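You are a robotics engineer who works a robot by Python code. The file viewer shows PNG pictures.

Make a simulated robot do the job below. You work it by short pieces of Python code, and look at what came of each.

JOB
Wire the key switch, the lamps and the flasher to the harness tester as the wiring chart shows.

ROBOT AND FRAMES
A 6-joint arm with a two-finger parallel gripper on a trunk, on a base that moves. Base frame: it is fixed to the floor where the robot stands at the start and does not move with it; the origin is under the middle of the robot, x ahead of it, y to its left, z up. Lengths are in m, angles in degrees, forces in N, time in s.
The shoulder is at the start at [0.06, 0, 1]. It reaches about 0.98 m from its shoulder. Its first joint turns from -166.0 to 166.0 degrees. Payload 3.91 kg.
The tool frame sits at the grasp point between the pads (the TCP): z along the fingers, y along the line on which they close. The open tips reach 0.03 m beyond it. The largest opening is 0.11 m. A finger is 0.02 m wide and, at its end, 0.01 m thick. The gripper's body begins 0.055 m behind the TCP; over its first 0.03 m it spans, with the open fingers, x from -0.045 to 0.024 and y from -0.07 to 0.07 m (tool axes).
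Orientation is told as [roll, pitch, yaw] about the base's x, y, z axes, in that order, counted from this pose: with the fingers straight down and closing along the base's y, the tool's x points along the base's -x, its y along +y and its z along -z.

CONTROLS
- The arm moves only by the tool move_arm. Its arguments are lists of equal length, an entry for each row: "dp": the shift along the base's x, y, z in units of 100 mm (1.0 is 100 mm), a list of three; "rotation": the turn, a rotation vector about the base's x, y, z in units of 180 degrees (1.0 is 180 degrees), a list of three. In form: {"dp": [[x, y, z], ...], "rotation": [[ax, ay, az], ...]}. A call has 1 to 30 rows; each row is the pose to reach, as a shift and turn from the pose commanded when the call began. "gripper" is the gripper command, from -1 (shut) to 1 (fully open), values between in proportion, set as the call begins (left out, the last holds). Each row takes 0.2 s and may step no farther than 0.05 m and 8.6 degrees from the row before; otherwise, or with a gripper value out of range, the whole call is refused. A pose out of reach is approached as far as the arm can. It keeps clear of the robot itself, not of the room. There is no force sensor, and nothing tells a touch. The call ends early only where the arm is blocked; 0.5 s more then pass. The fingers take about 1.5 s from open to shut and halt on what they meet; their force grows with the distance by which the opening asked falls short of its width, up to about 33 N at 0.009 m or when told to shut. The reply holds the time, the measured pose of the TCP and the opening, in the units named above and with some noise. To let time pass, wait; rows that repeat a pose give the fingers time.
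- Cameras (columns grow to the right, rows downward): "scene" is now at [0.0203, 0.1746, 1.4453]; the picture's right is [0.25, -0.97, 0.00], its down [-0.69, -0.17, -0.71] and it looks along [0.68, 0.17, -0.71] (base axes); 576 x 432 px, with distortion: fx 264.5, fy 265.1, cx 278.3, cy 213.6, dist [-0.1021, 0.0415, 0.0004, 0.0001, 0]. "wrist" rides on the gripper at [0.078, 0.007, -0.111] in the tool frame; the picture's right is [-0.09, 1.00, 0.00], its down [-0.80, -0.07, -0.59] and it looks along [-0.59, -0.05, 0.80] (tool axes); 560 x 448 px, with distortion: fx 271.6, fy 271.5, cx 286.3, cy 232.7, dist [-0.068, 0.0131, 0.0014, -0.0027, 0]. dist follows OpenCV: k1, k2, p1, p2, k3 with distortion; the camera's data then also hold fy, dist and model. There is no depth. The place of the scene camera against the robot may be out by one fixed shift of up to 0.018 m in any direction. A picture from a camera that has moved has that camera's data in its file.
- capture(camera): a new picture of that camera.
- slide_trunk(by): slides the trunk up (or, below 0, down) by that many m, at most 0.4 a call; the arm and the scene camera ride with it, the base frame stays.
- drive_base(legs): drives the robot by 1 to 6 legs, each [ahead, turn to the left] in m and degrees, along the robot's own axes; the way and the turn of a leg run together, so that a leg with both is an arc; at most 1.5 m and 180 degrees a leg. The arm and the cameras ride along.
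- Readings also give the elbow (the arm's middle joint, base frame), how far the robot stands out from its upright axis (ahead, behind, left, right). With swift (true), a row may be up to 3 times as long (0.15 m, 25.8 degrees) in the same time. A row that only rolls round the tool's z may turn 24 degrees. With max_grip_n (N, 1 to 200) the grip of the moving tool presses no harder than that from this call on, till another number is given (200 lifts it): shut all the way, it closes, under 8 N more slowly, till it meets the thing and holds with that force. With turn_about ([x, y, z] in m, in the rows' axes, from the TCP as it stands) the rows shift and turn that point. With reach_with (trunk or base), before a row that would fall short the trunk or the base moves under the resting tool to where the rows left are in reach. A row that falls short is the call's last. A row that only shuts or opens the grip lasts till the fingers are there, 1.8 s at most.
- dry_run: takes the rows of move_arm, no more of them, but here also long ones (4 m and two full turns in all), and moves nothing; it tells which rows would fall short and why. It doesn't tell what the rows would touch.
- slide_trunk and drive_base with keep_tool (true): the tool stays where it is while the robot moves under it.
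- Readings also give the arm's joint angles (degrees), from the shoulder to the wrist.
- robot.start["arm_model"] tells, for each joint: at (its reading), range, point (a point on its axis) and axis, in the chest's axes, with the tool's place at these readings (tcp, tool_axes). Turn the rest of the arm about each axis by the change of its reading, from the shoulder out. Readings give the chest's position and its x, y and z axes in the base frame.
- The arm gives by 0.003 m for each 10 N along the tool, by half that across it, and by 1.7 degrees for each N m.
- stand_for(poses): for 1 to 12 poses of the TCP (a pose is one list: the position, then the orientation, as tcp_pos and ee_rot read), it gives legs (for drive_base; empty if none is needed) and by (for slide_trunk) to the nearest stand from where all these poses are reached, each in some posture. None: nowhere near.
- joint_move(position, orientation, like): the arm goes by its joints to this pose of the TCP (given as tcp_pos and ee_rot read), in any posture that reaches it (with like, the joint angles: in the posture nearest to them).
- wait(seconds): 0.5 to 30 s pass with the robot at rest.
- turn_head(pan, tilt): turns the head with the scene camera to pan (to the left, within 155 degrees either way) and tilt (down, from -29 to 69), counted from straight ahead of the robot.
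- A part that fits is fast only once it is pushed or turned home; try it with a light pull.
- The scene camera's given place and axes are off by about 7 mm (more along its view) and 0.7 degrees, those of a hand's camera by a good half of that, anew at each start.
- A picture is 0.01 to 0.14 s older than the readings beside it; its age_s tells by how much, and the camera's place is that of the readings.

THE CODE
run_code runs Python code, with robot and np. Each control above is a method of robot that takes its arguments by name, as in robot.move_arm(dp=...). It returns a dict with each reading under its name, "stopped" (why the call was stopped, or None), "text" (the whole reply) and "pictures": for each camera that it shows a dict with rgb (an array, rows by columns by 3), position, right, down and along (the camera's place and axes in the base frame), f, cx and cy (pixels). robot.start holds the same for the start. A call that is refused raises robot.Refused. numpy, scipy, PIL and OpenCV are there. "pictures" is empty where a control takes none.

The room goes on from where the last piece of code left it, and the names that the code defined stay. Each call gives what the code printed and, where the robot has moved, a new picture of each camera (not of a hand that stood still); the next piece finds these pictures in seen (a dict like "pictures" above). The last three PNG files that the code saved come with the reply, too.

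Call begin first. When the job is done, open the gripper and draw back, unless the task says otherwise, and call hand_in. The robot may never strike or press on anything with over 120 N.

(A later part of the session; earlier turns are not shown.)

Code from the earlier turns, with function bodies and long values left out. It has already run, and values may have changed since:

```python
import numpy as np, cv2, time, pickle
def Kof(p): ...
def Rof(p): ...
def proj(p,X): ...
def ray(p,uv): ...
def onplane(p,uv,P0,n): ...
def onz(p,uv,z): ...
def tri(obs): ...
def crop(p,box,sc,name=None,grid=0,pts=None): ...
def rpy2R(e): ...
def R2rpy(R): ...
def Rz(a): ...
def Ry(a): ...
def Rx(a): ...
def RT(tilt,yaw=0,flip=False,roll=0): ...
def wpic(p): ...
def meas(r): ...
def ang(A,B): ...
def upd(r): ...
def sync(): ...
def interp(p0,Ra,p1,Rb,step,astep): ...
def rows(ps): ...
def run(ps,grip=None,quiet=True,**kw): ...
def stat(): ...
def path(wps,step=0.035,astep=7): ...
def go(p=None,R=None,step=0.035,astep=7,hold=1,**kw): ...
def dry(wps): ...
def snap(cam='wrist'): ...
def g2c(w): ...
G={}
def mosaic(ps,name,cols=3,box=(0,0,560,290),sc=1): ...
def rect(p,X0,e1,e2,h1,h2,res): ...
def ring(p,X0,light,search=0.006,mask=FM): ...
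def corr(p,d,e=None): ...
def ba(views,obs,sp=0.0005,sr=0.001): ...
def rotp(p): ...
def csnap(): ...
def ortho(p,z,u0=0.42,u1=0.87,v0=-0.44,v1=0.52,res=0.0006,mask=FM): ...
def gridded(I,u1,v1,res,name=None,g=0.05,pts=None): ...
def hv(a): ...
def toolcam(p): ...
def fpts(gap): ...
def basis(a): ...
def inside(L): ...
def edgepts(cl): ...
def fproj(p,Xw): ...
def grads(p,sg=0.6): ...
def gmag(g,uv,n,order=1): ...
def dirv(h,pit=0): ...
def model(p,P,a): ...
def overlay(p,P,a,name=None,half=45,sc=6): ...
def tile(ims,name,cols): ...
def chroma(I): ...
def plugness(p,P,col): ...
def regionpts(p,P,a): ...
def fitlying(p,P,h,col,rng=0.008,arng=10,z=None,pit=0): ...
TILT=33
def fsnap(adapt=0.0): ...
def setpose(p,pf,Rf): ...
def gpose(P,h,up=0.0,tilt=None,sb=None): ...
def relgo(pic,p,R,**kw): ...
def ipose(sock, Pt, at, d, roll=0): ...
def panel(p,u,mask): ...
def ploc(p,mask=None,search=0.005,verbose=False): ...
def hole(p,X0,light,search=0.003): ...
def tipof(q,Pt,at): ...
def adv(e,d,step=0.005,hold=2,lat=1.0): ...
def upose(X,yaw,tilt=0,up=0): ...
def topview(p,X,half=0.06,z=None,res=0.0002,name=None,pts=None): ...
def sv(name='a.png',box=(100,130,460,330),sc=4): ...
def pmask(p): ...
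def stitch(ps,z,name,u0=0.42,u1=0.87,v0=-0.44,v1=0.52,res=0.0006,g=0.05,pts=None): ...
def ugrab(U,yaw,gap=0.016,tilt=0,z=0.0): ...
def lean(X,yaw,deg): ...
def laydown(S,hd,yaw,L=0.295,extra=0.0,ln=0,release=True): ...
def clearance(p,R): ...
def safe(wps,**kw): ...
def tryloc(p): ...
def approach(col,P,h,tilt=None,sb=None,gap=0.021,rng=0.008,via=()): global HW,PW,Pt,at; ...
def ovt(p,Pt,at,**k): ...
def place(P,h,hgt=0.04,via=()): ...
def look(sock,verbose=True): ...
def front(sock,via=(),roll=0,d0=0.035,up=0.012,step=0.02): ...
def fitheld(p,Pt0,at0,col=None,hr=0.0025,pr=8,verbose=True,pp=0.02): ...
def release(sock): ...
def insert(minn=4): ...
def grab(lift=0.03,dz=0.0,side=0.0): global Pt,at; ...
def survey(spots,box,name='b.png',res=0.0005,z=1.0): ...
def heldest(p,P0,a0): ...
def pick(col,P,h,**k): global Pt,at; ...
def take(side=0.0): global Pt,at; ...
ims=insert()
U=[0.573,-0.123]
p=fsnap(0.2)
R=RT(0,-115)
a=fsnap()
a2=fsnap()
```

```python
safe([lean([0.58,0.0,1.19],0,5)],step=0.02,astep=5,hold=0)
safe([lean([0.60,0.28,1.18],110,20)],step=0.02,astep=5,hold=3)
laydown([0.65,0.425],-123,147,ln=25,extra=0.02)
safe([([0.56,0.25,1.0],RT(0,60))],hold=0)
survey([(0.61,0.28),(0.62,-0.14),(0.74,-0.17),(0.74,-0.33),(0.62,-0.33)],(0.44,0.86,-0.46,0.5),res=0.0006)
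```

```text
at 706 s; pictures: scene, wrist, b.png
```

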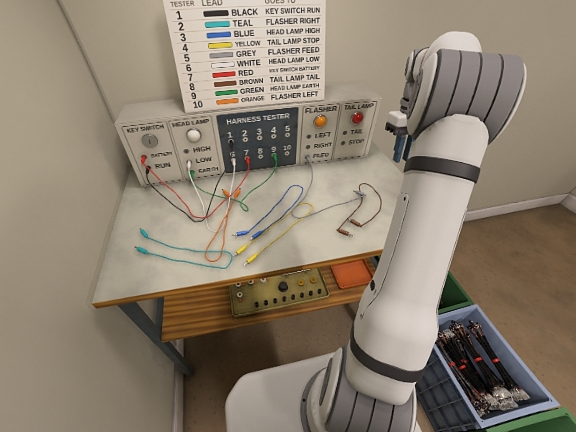

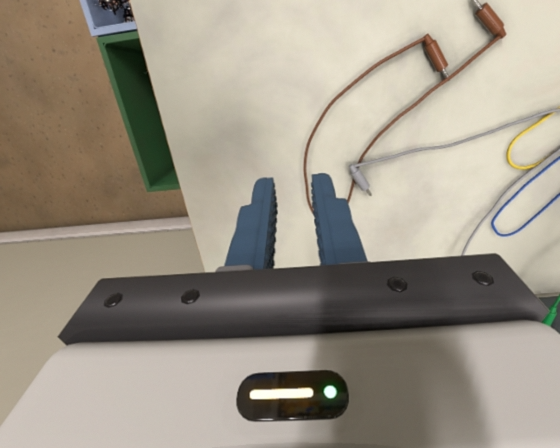

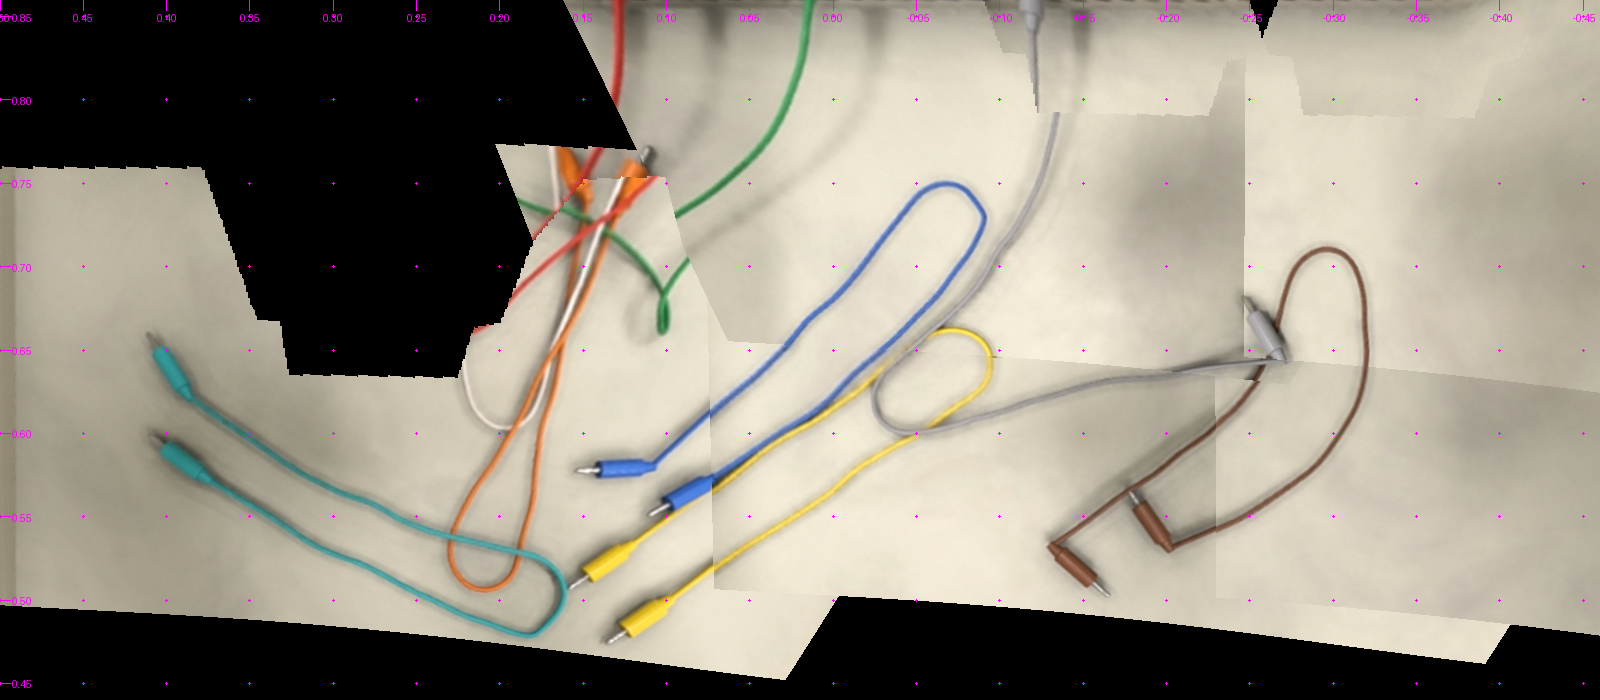

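```python
safe([upose([0.711,-0.296],-90,0,0.08)],hold=0)
I=ugrab([0.711,-0.296],-90)
R=RT(0,-90)
safe([([0.68,-0.30,0.98],R),([0.64,-0.29,1.10],R),lean([0.64,-0.30,1.18],-90,15)],step=0.012,hold=5);a=fsnap()
laydown([0.80,-0.34],180,-90,ln=45,extra=0.02)
survey([(0.62,-0.27),(0.74,-0.27)],(0.44,0.86,-0.46,0.0),res=0.0006)
```

```text
gap 0.002
at 750 s; pictures: scene, wrist, b.png
```

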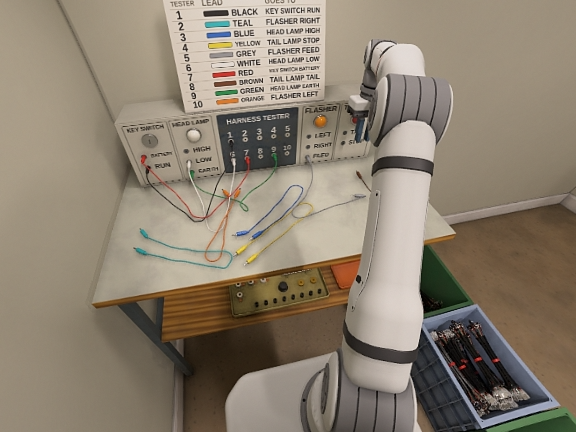

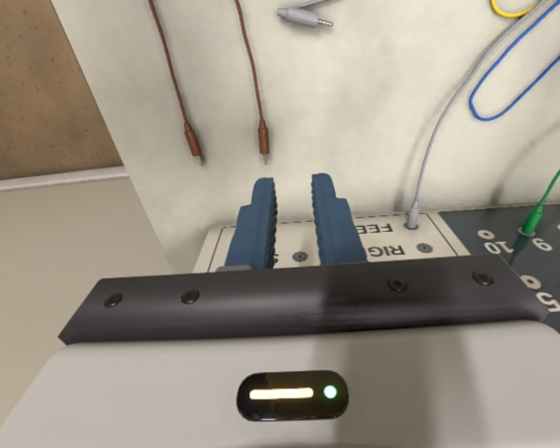

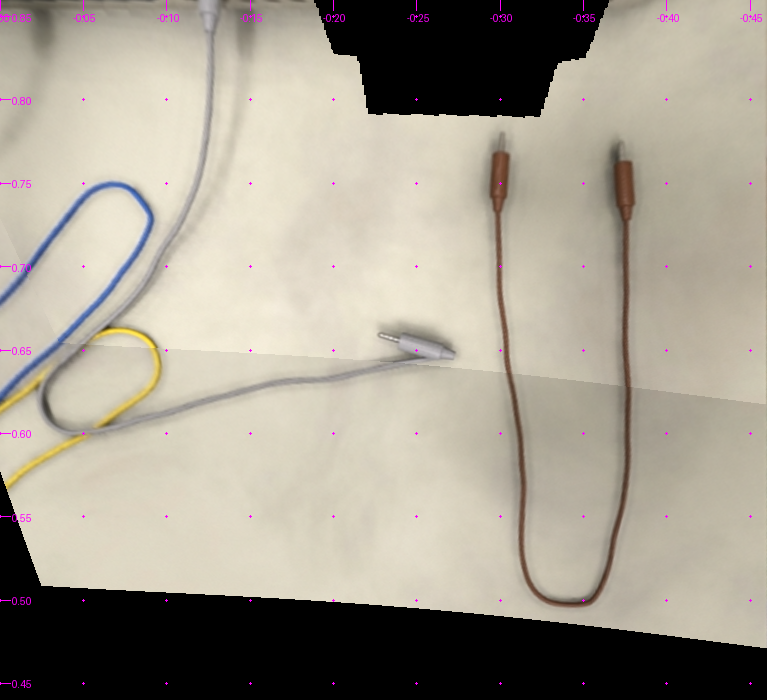

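```python
safe([upose([0.6345,-0.203],-82,0,0.08)],hold=2);p=fsnap(0.2);I0=topview(p,[0.635,-0.21],half=0.05,pts=[[0.6345,-0.203]])
I=ugrab([0.6345,-0.203],-82)
R=RT(0,-90)
safe([upose([0.61,-0.23],-85,0,0.15),upose([0.525,-0.26],-90,0,0.15)],step=0.012,hold=8)
safe([upose([0.525,-0.255],-90,0,0.115),upose([0.525,-0.22],-90,0,0.085),upose([0.53,-0.16],-90,0,0.03),upose([0.535,-0.125],-90,0,0.005)],step=0.01,hold=2)
go(grip=g2c(0.02),hold=4);go(G['p']+[0,0,0.06],step=0.01,hold=0)
survey([(0.62,-0.08),(0.62,-0.28)],(0.44,0.76,-0.46,0.15),res=0.0006)
```

```text
gap 0.0014
at 779 s; pictures: scene, wrist, b.png
```

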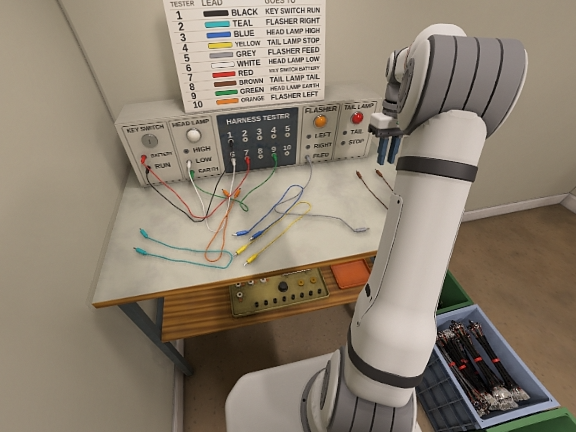

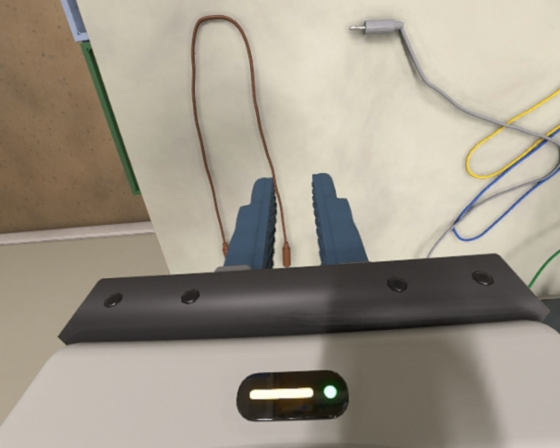

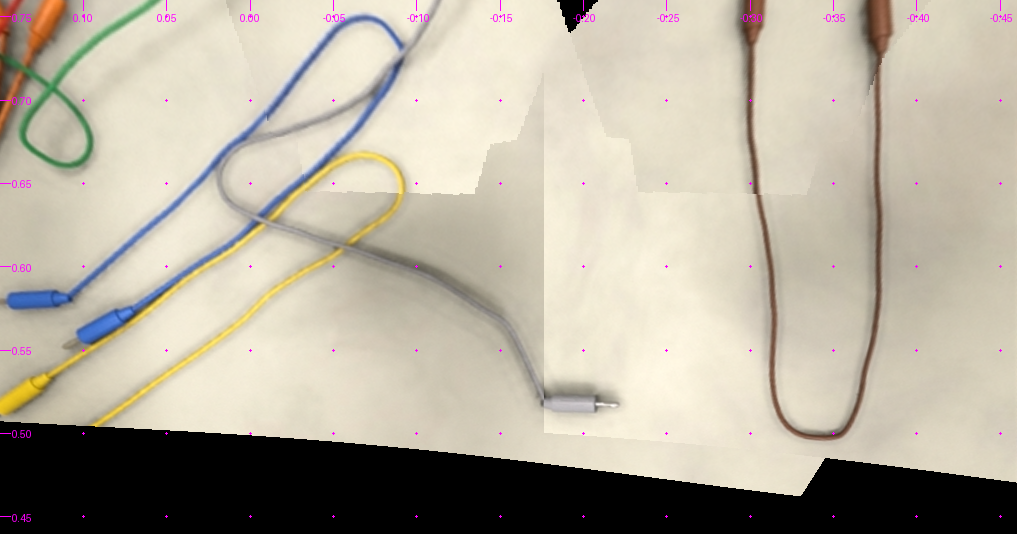

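```python
ims=pick('brown',(0.766,-0.3005),-1)
R=RT(TILT,0)
I=front('8',via=[([0.72,-0.28,1.02],R),([0.72,-0.10,1.08],R),([0.75,0.02,1.0],R)])
fitheld(fsnap(),*G['P0'])
tile(ims+[I],'a.png',3)
```

```text
{'wall': 0.724, 'panel': 0.118, 'table': 0.057}
hover [ 0.7663 -0.3002  0.8253] -3.4 1.27 n 12
low   [ 0.7668 -0.3005  0.8253] -3.8 1.13 n None
down  [ 0.7671 -0.3004  0.8253] -3.6 1.07 corner z 0.71 Pt [-10.49  -0.02  38.31] [-0.8362  0.0017  0.5485] n 0
gap 0.0093
held: dh mm -1.0 pitch 0.25 tip dz -0.85 s 6.65
held: dh mm -1.0 pitch 0.25 tip dz -0.85 s 6.65
  dh -0.95 -> Pt [-9.39 -0.25 37.94]
n 45 tip [-14.79  -0.4   -1.24] lag [-0.27  0.12  1.11] axis [ 0.01 -0.  ] gap 0.0093
hole (array([ 0.    , -0.    , -0.0002]), 0.8814324736595154) q [-2.8, 28.9, 0.0, 97.6, -4.7, 20.3, 6.7] {'wall': 0.4, 'panel': 0.026, 'table': 0.11}
held: dh mm 0.05 pitch -1.5 tip dz -0.84 s 5.29
at 794 s; pictures: scene, wrist, a.png
```

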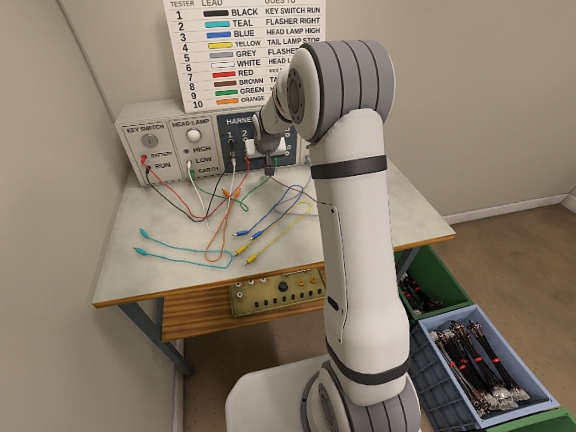

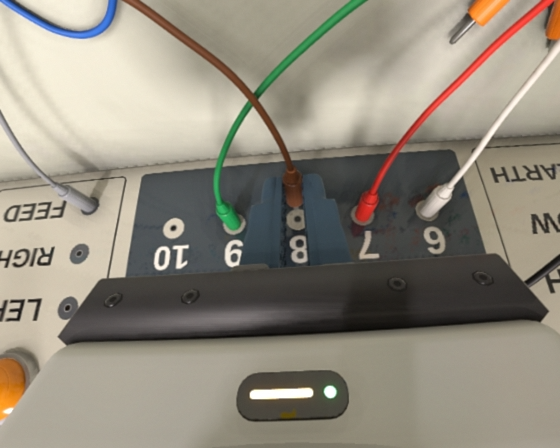

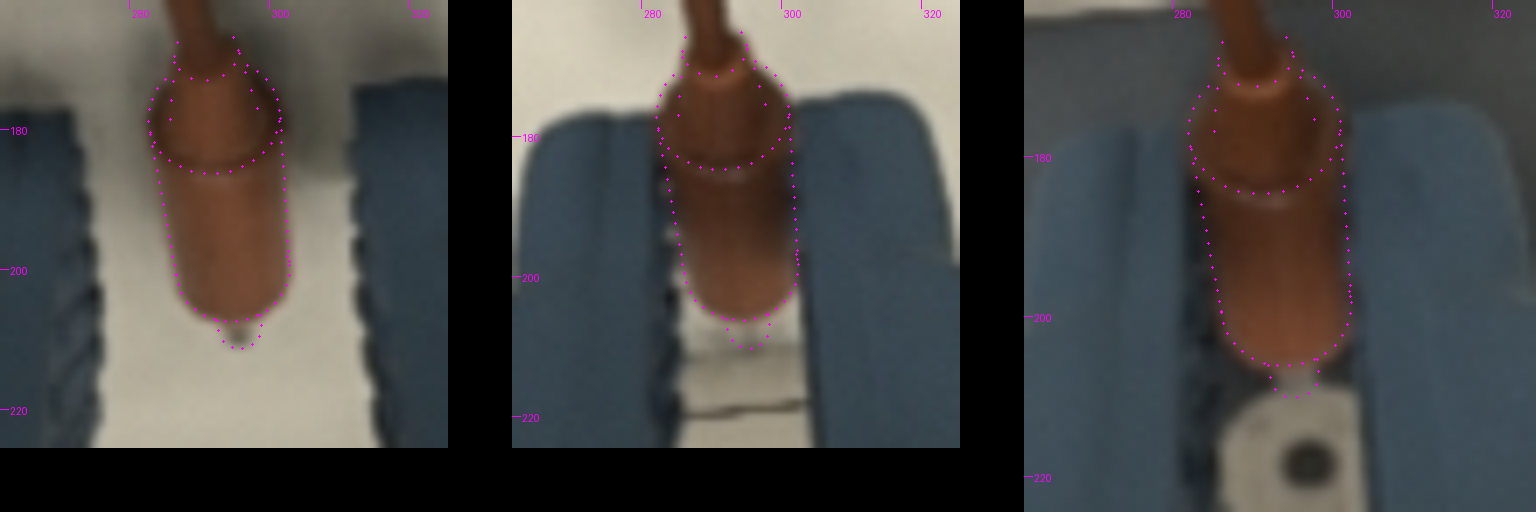

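```python
ims=insert();tile(ims,'a.png',3)
safe([([0.66,0.1,1.03],RT(TILT,10))],hold=0)
ims=approach('teal',(0.647,0.402),35,via=[([0.62,0.3,0.98],RT(TILT,30))]);tile(ims,'b.png',2)
```

```text
n 37 tip [-3.92 -0.31 -0.22] lag [-0.26 -0.14  0.55] axis [ 0.   -0.03] gap 0.0093
n 36 tip [4.55 0.05 0.46] lag [ 0.2  -0.34 -0.02] axis [-0.05 -0.07] gap 0.0093
n 30 tip [12.81 -0.01  0.37] lag [ 3.17 -0.14  0.47] axis [-0.02 -0.46] gap 0.0093
n 30 tip [12.81 -0.03  0.34] lag [ 4.47 -0.12  0.5 ] axis [-0.03 -0.53] gap 0.0093
home 12.81 corrected 13.52 after light pull 12.76 lag -2.15
{'wall': 0.057, 'panel': 0.198, 'table': 0.057}
hover [0.6489 0.4038 0.8253] 33.0 1.13 n None
low   [0.6491 0.4039 0.8253] 32.8 1.04 n None
at 813 s; pictures: scene, wrist, a.png, b.png
```

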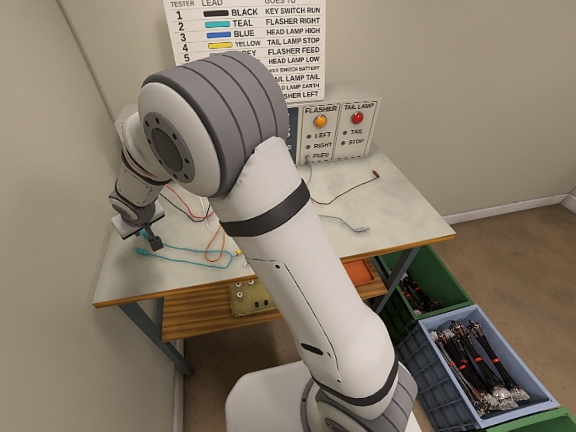

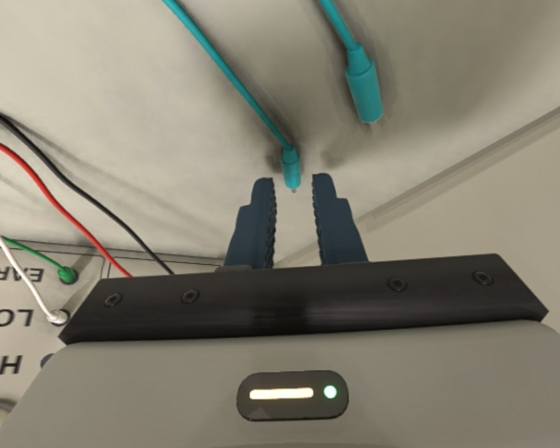

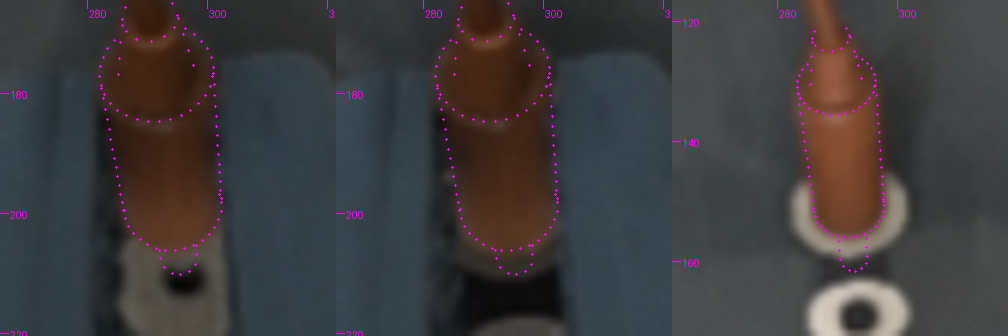

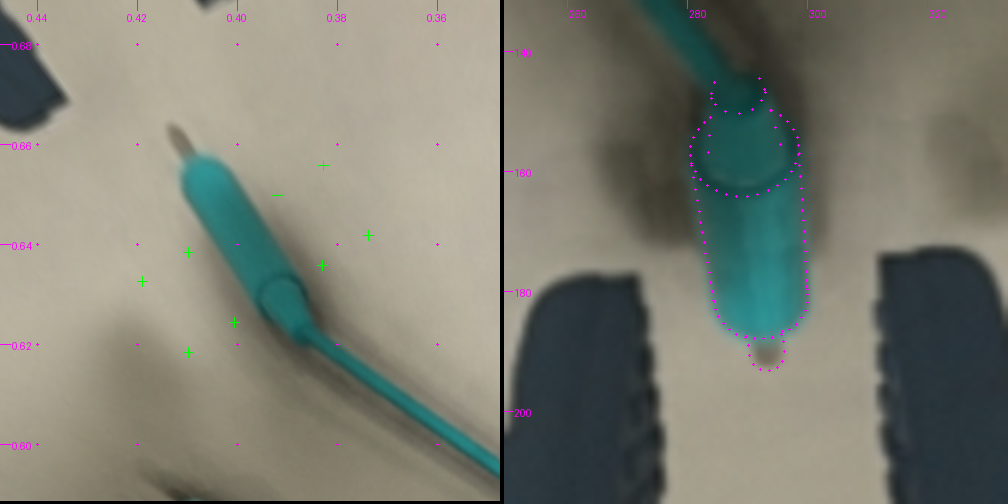

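```python
ims=take()
I=front('2',via=[([0.61,0.33,1.02],RT(TILT,30)),([0.65,0.17,1.10],RT(TILT,10)),([0.74,0.07,1.04],RT(TILT,0))])
fitheld(fsnap(),*G['P0'])
tile(ims+[I],'a.png',3)
```

```text
down  [0.6487 0.4034 0.8253] 32.8 1.05 corner z 0.66 Pt [-10.35  -0.09  37.99] [-0.8397 -0.0052  0.5431] n 0
gap 0.0096
held: dh mm 0.85 pitch -0.5 tip dz 0.55 s 6.29
held: dh mm 0.85 pitch -0.5 tip dz 0.55 s 6.29
  dh 0.7 -> Pt [-11.17  -0.25  38.27]
n 91 tip [-14.87  -0.13  -0.07] lag [-0.07 -0.04  0.1 ] axis [-0.16 -0.08] gap 0.0096
hole (array([ 0.    , -0.    , -0.0002]), 0.8864738941192627) q [-7.6, 24.9, 0.0, 91.9, -8.3, 30.8, 13.6] {'wall': 0.354, 'panel': 0.027, 'table': 0.181}
held: dh mm 1.6 pitch -0.5 tip dz 1.3 s 6.04
at 830 s; pictures: scene, wrist, a.png
```

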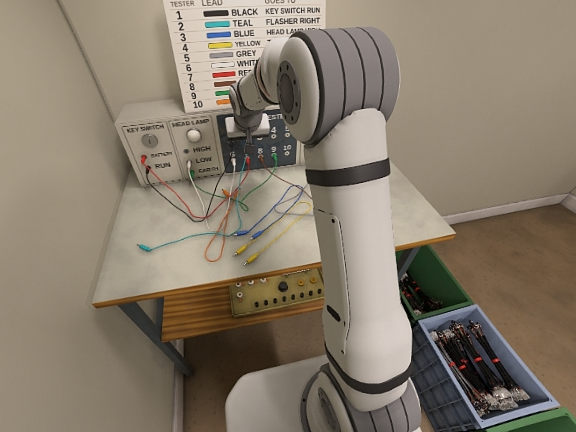

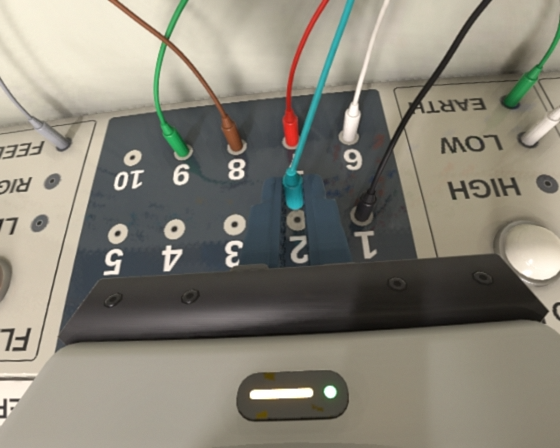

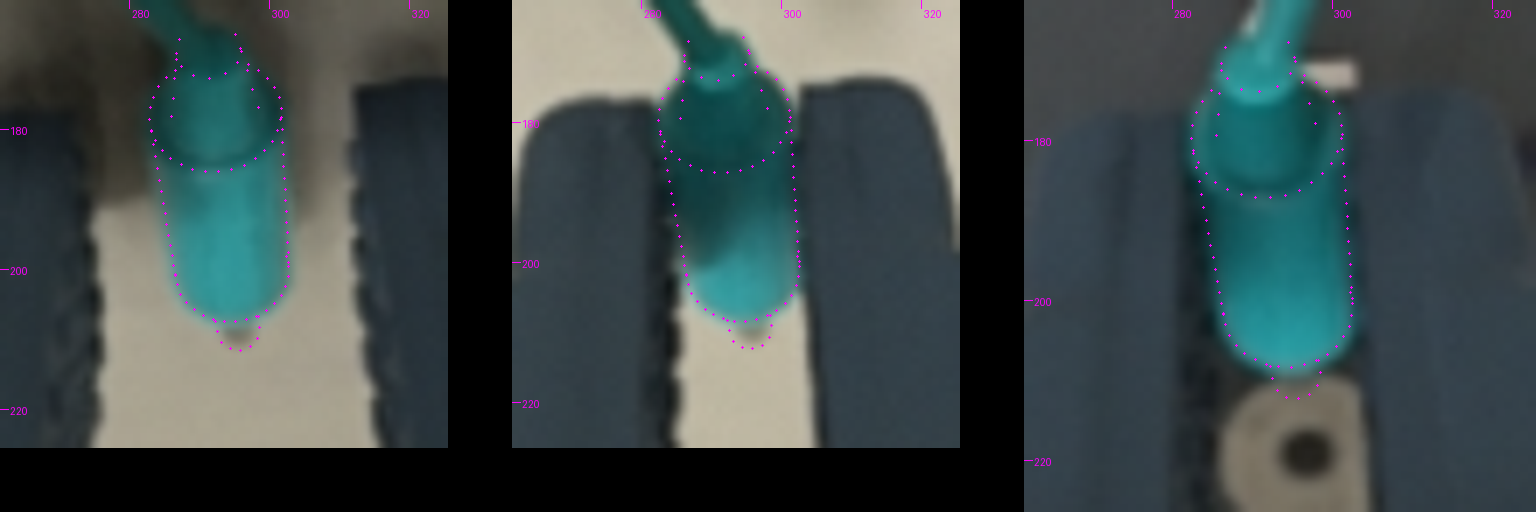

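```python
ims=insert();tile(ims,'a.png',3)
survey([(0.62,0.26)],(0.44,0.76,0.0,0.5),res=0.0006)
P,h,s_=fitlying(G['sv'][0],(0.593,0.40),55,'teal',0.014,25);print(P,h,s_)
```

```text
n 86 tip [-3.41  0.67 -0.45] lag [-0.91 -0.46  0.63] axis [-0.15 -0.08] gap 0.0096
n 87 tip [-3.42 -0.33  0.34] lag [-1.49 -0.13  0.29] axis [-0.15 -0.07] gap 0.0096
n 82 tip [ 3.85 -0.05 -0.05] lag [-0.34 -0.24  0.51] axis [-0.1  -0.15] gap 0.0096
n 76 tip [13.63 -0.03 -0.13] lag [ 2.19 -0.19  0.43] axis [-0.08 -0.5 ] gap 0.0096
n 77 tip [14.43 -0.01 -0.14] lag [ 2.69 -0.21  0.45] axis [-0.12 -0.57] gap 0.0096
n 78 tip [14.42 -0.01 -0.15] lag [ 3.99 -0.2   0.46] axis [-0.11 -0.66] gap 0.0096
home 14.42 corrected 14.1 after light pull 14.45 lag -2.22
[0.591  0.4149 0.8253] 70.65 0.0692735913090622
at 858 s; pictures: scene, wrist, a.png, b.png
```

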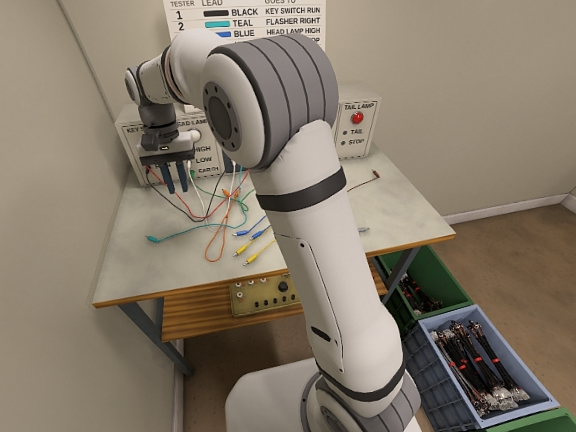

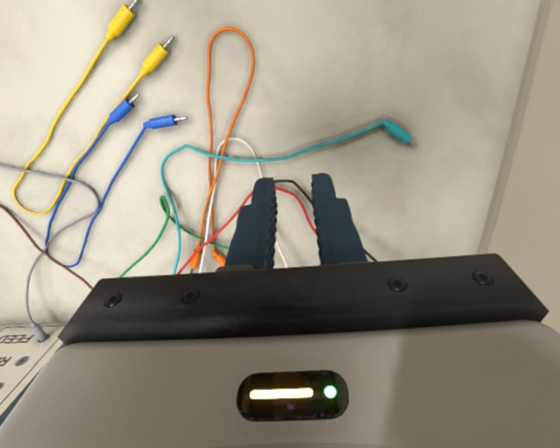

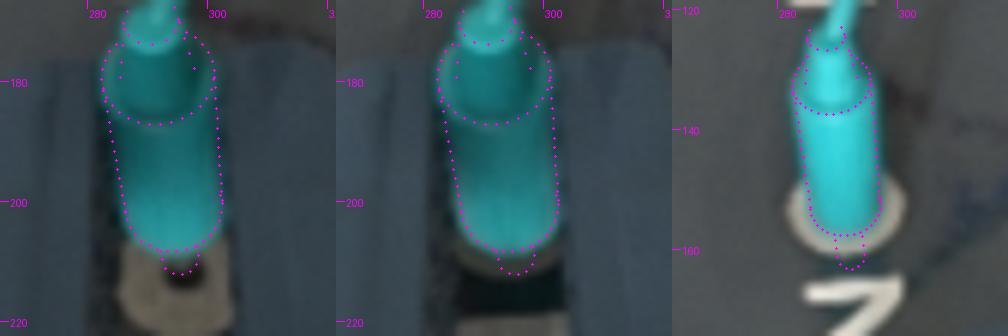

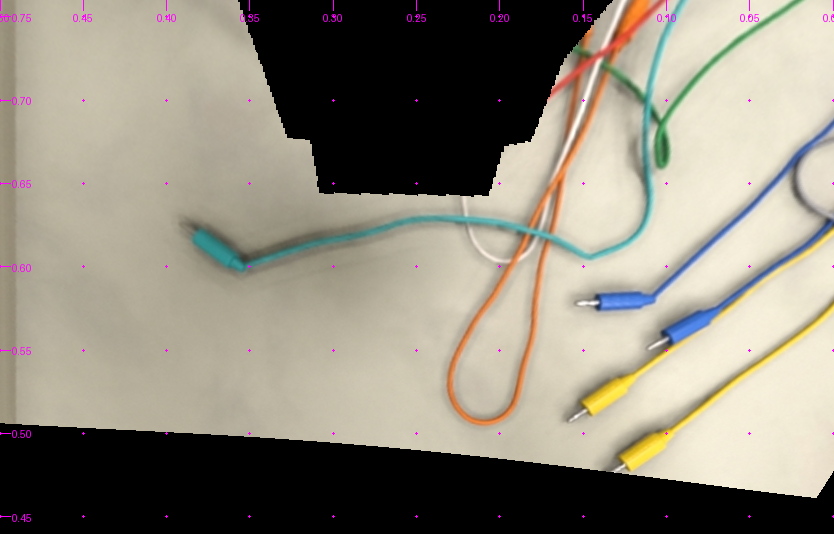

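```python
ims=pick('teal',(0.618,0.382),54)
I=front('RIGHT',via=[([0.62,0.31,1.02],RT(TILT,45)),([0.67,0.12,1.20],RT(TILT,15)),([0.72,-0.11,1.12],RT(TILT,0)),([0.755,-0.14,1.0],RT(TILT,0))])
fitheld(fsnap(),*G['P0'])
tile(ims+[I],'a.png',3)
```

```text
{'wall': 0.103, 'panel': 0.202, 'table': 0.057}
hover [0.6179 0.3801 0.8253] 54.5 1.11 n None
low   [0.6183 0.3802 0.8253] 54.0 1.07 n None
down  [0.619  0.3807 0.8253] 54.6 1.03 corner z 1.2 Pt [-12.26  -0.12  40.02] [-0.837   0.0113  0.5471] n 1
gap 0.0097
held: dh mm 0.55 pitch -1.0 tip dz -0.04 s 6.09
held: dh mm 0.55 pitch -1.0 tip dz -0.04 s 6.09
  dh 0.25 -> Pt [-12.56  -0.25  40.12]
n 48 tip [-14.96   0.7   -0.77] lag [-0.21 -0.54  0.64] axis [-0.07 -0.16] gap 0.0097
hole (array([ 0.    , -0.    , -0.0002]), 0.9110938906669617) q [14.3, 29.4, 0.0, 93.8, 17.9, 25.6, -28.3] {'wall': 0.565, 'panel': 0.029, 'table': 0.126}
held: dh mm 0.4 pitch 1.25 tip dz 1.14 s 5.57
at 877 s; pictures: scene, wrist, a.png
```

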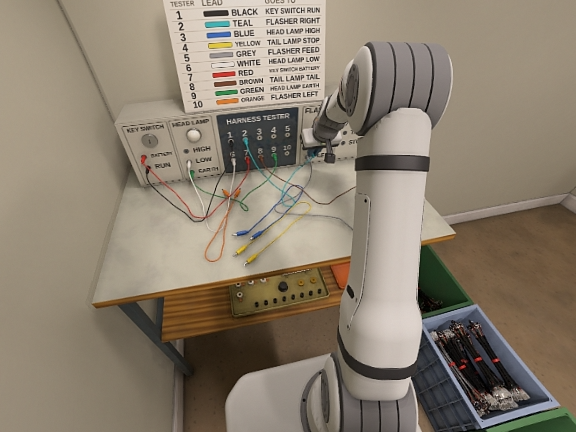

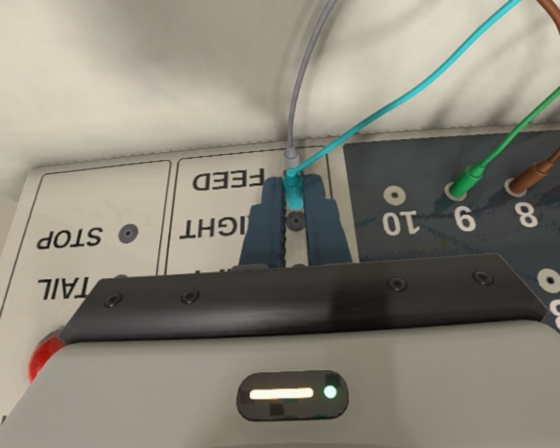

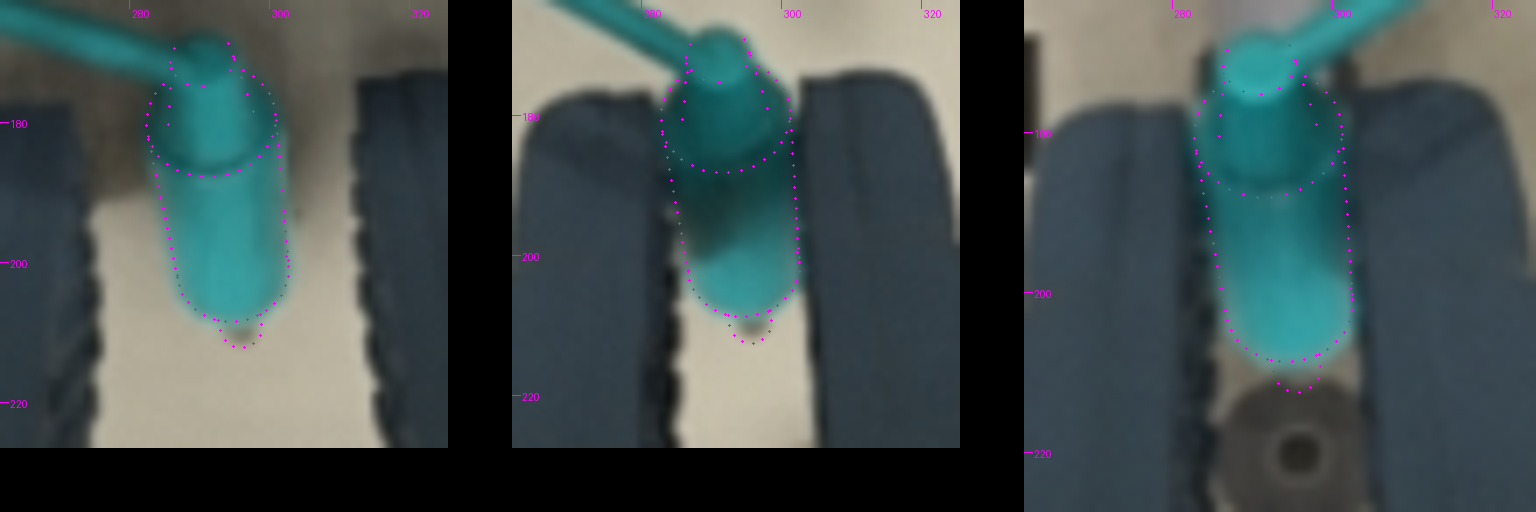

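```python
ims=insert();tile(ims,'a.png',3)
safe([([0.70,-0.05,1.04],RT(20))],hold=0)
safe([([0.72,0.17,0.99],RT(-8))],hold=3);pA=fsnap(0.2)
safe([([0.61,0.19,0.96],RT(-8))],hold=3);pB=fsnap(0.2)
stitch([pA,pB],0.824,'b.png',0.48,0.80,0.04,0.3,0.0003)
```

```text
n 51 tip [-4.5  -0.41  0.42] lag [-0.48  0.37  0.28] axis [-0.08 -0.17] gap 0.0097
n 49 tip [ 4.41 -0.23 -0.62] lag [0.11 0.39 1.11] axis [-0.13 -0.3 ] gap 0.0097
n 48 tip [15.49 -0.23 -0.69] lag [2.54 0.38 0.6 ] axis [-0.09 -0.65] gap 0.0097
n 48 tip [15.5  -0.23 -0.7 ] lag [3.83 0.37 0.61] axis [-0.12 -0.75] gap 0.0097
home 15.5 corrected 14.03 after light pull 15.53 lag -2.22
at 895 s; pictures: scene, wrist, a.png, b.png
```

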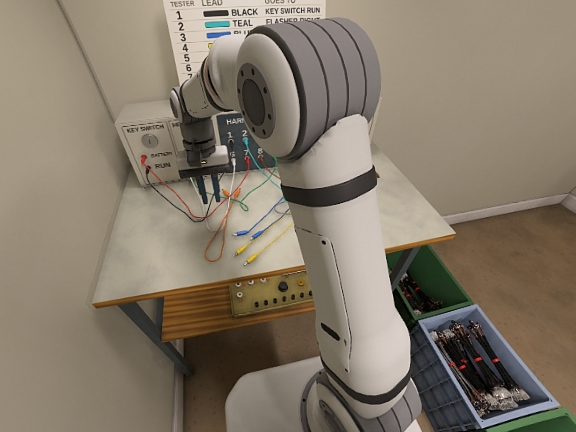

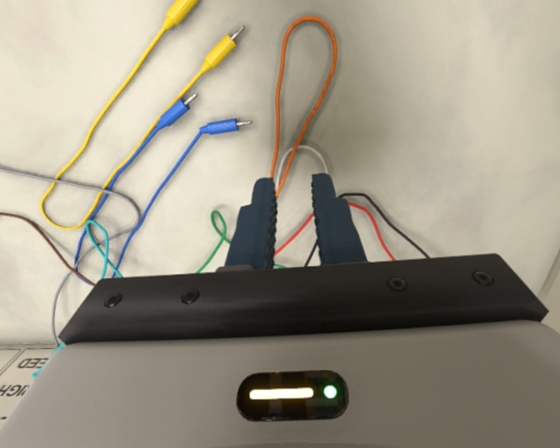

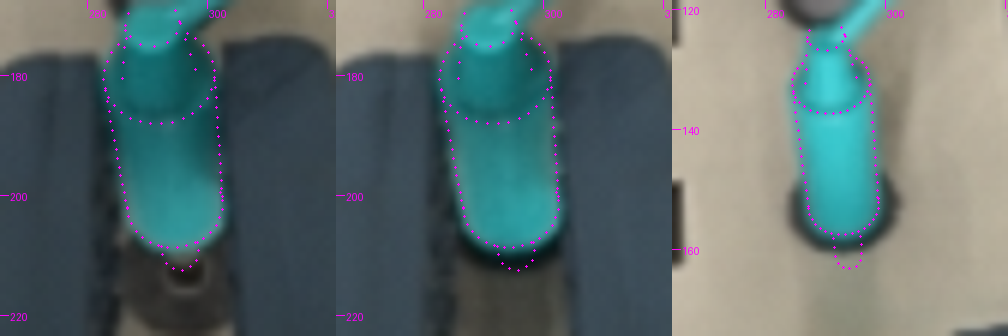

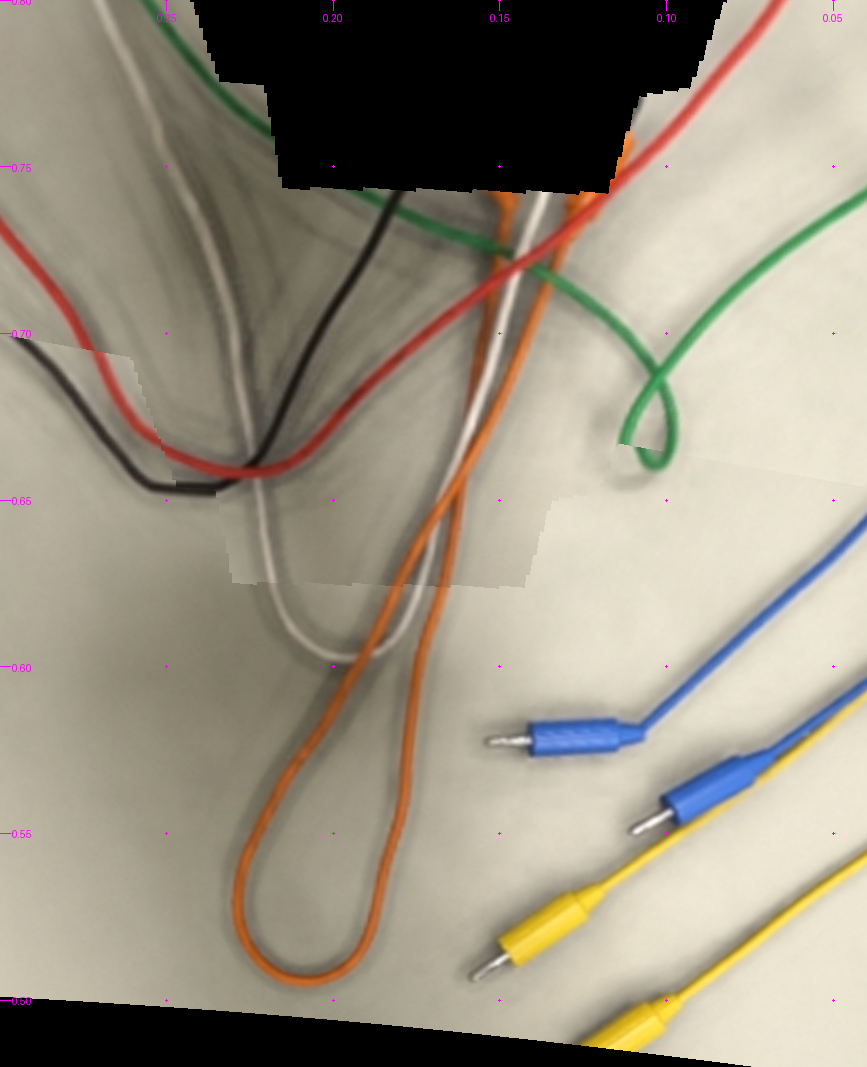

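```python
safe([upose([0.506,0.208],90,0,0.08)],hold=0)
I=ugrab([0.506,0.208],90)
R=RT(0,90)
safe([([0.47,0.215,0.92],R),([0.46,0.215,1.0],R)],step=0.01,hold=2);a=fsnap()
safe([([0.48,0.21,1.10],R)],step=0.01,hold=2);a2=fsnap()
tile([crop(x,(0,0,560,280),1.4) for x in(a,a2)],'a.png',2)
```

```text
gap 0.0014
at 911 s; pictures: scene, wrist, a.png
```

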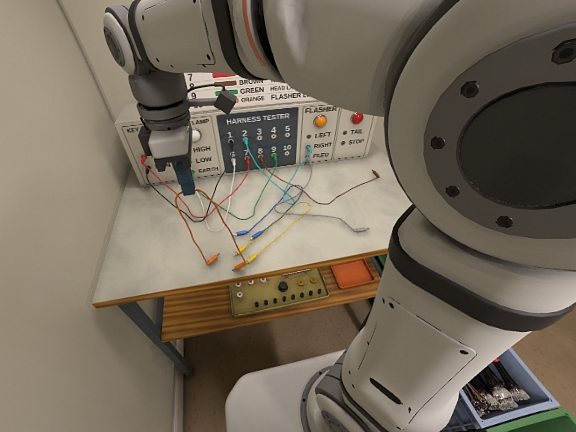

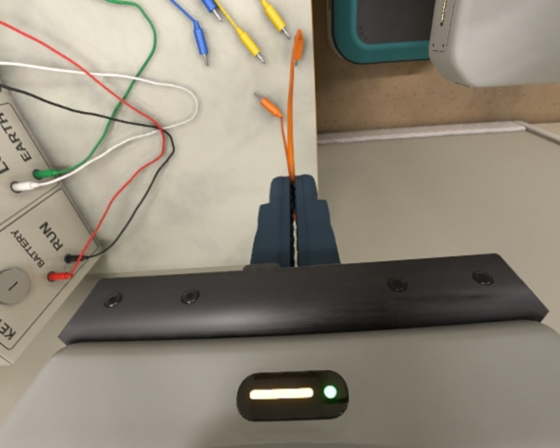

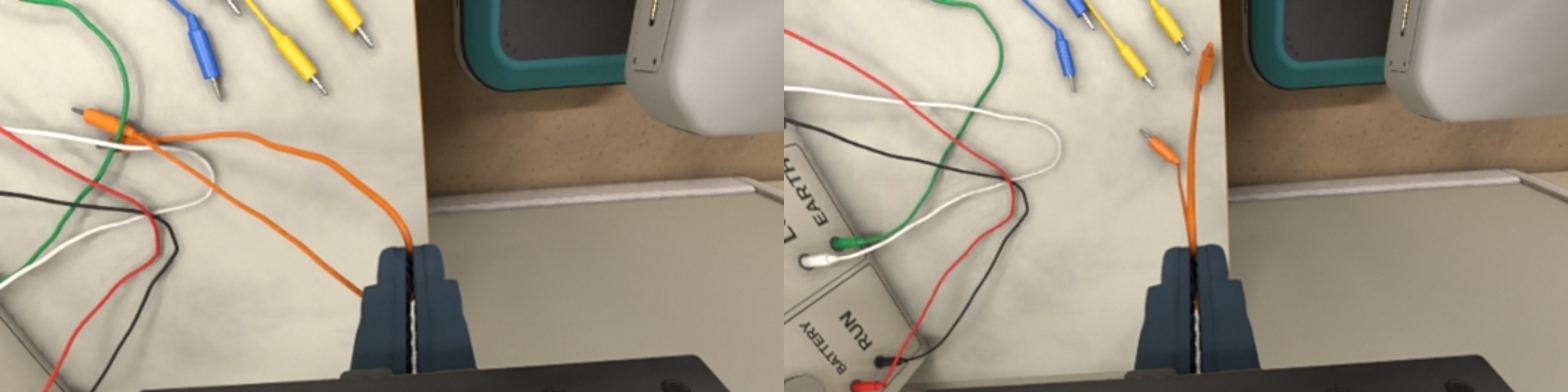

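```python
safe([([0.53,0.22,1.21],RT(0,90))],step=0.012,hold=3)
safe([lean([0.58,0.0,1.19],0,5)],step=0.02,astep=5,hold=0)
safe([lean([0.66,-0.24,1.18],-90,20)],step=0.02,astep=5,hold=3)
laydown([0.80,-0.275],180,-90,ln=45,extra=0.02)
survey([(0.62,-0.2),(0.75,-0.16),(0.74,-0.33)],(0.44,0.86,-0.46,0.1),res=0.0006)
```

```text
at 953 s; pictures: scene, wrist, b.png
```

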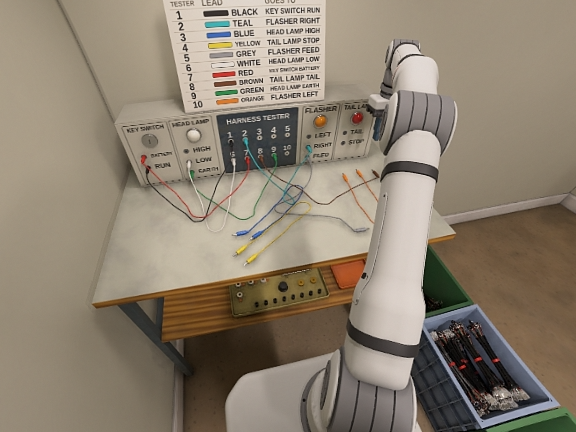

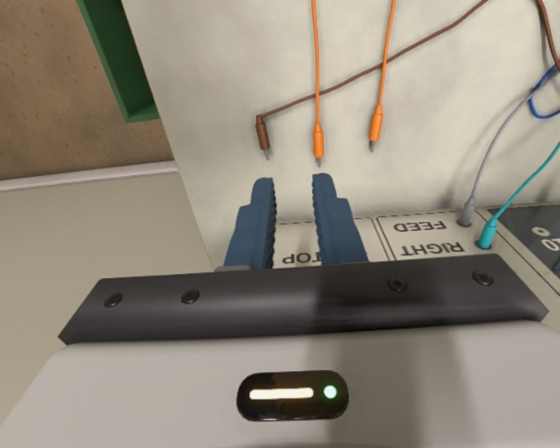

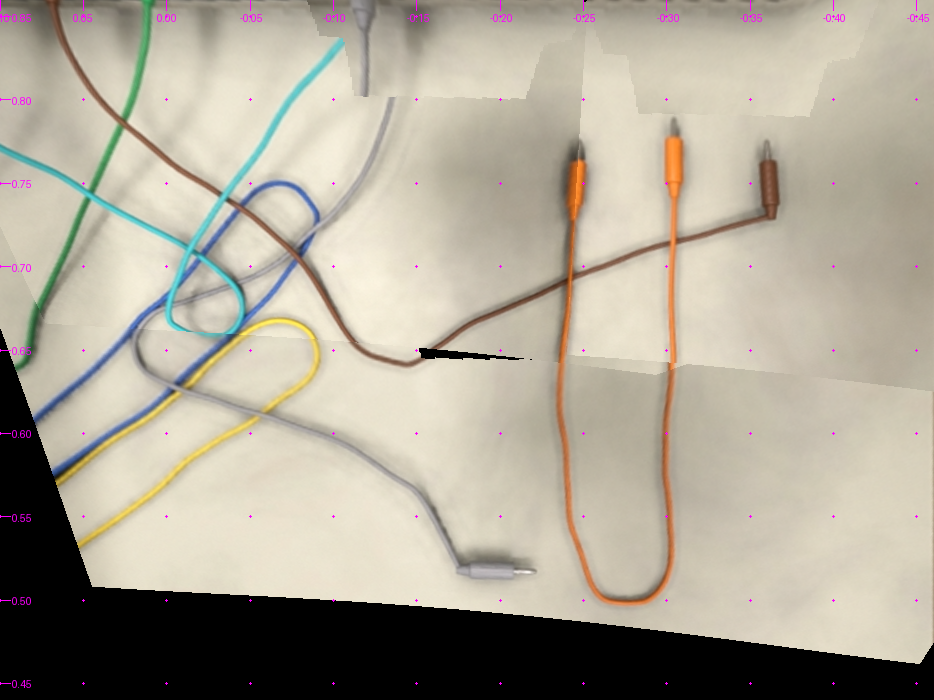

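```python
ims=pick('orange',(0.762,-0.247),-5)
R=RT(TILT,0)
I=front('10',via=[([0.73,-0.22,1.0],R),([0.765,-0.08,1.0],R)],d0=0.02,up=0.02)
fitheld(fsnap(),*G['P0'])
tile(ims+[I],'a.png',3)
```

```text
{'wall': 0.662, 'panel': 0.12, 'table': 0.057}
hover [ 0.7609 -0.2462  0.8253] -5.2 1.27 n 8
low   [ 0.7605 -0.2458  0.8253] -5.2 1.18 n None
down  [ 0.7595 -0.2465  0.8253] -5.4 1.16 corner z 1.0 Pt [-9.97 -0.51 38.21] [-0.8384 -0.004   0.5451] n 0
gap 0.0094
held: dh mm 0.45 pitch 0.0 tip dz 0.45 s 6.73
held: dh mm 0.45 pitch 0.0 tip dz 0.45 s 6.73
  dh 0.45 -> Pt [-10.49  -0.25  38.38]
n 36 tip [-14.89   0.66   0.12] lag [-0.08 -0.35  0.05] axis [ 0.05 -0.05] gap 0.0094
hole (array([ 0.    , -0.    , -0.0002]), 0.8928279280662537) q [6.8, 29.1, 0.0, 96.9, 10.5, 21.5, -15.4] {'wall': 0.491, 'panel': 0.026, 'table': 0.111}
held: dh mm 0.65 pitch 1.5 tip dz 1.54 s 6.53
at 966 s; pictures: scene, wrist, a.png
```

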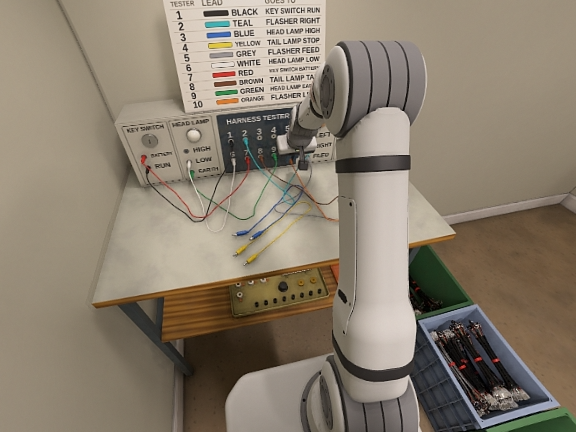

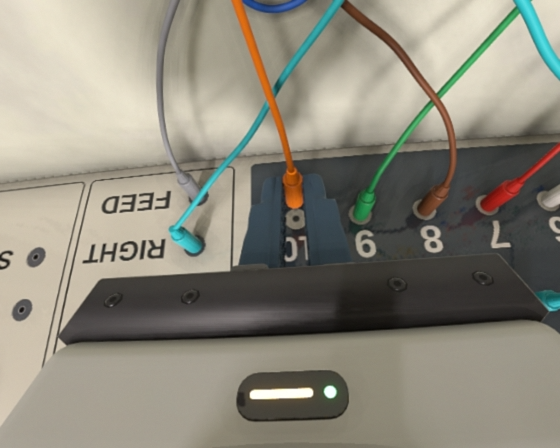

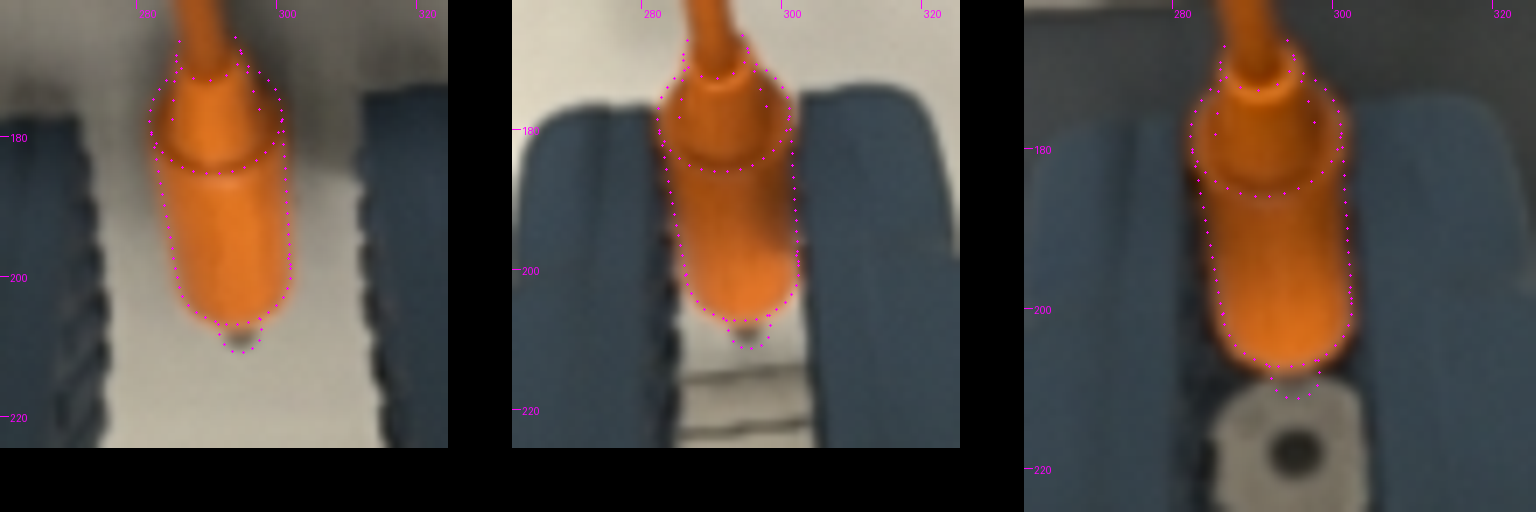

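```python
ims=insert();tile(ims,'a.png',3)
survey([(0.75,-0.2),(0.63,-0.2)],(0.44,0.86,-0.46,0.1),res=0.0007)
P,h,s_=fitlying(G['sv'][0],(0.775,-0.304),0,'orange',0.014,25);print(P,h,s_)
```

```text
n 37 tip [-3.73 -0.04  0.2 ] lag [-0.38 -0.39  0.62] axis [ 0.05 -0.07] gap 0.0094
n 36 tip [3.48 0.06 0.65] lag [ 1.14 -0.47  0.07] axis [ 0.18 -0.27] gap 0.0094
n 34 tip [12.21 -0.01  0.6 ] lag [ 3.24 -0.34  0.51] axis [ 0.25 -0.5 ] gap 0.0094
n 35 tip [12.94 -0.    0.58] lag [ 3.8  -0.35  0.53] axis [ 0.2  -0.57] gap 0.0094
n 34 tip [12.93  0.01  0.56] lag [ 5.12 -0.36  0.54] axis [ 0.23 -0.72] gap 0.0094
home 12.93 corrected 14.1 after light pull 12.89 lag -2.16
[ 0.775  -0.3137  0.8253] -1.0000000000000002 1.1515080217527236
at 982 s; pictures: scene, wrist, a.png, b.png
```

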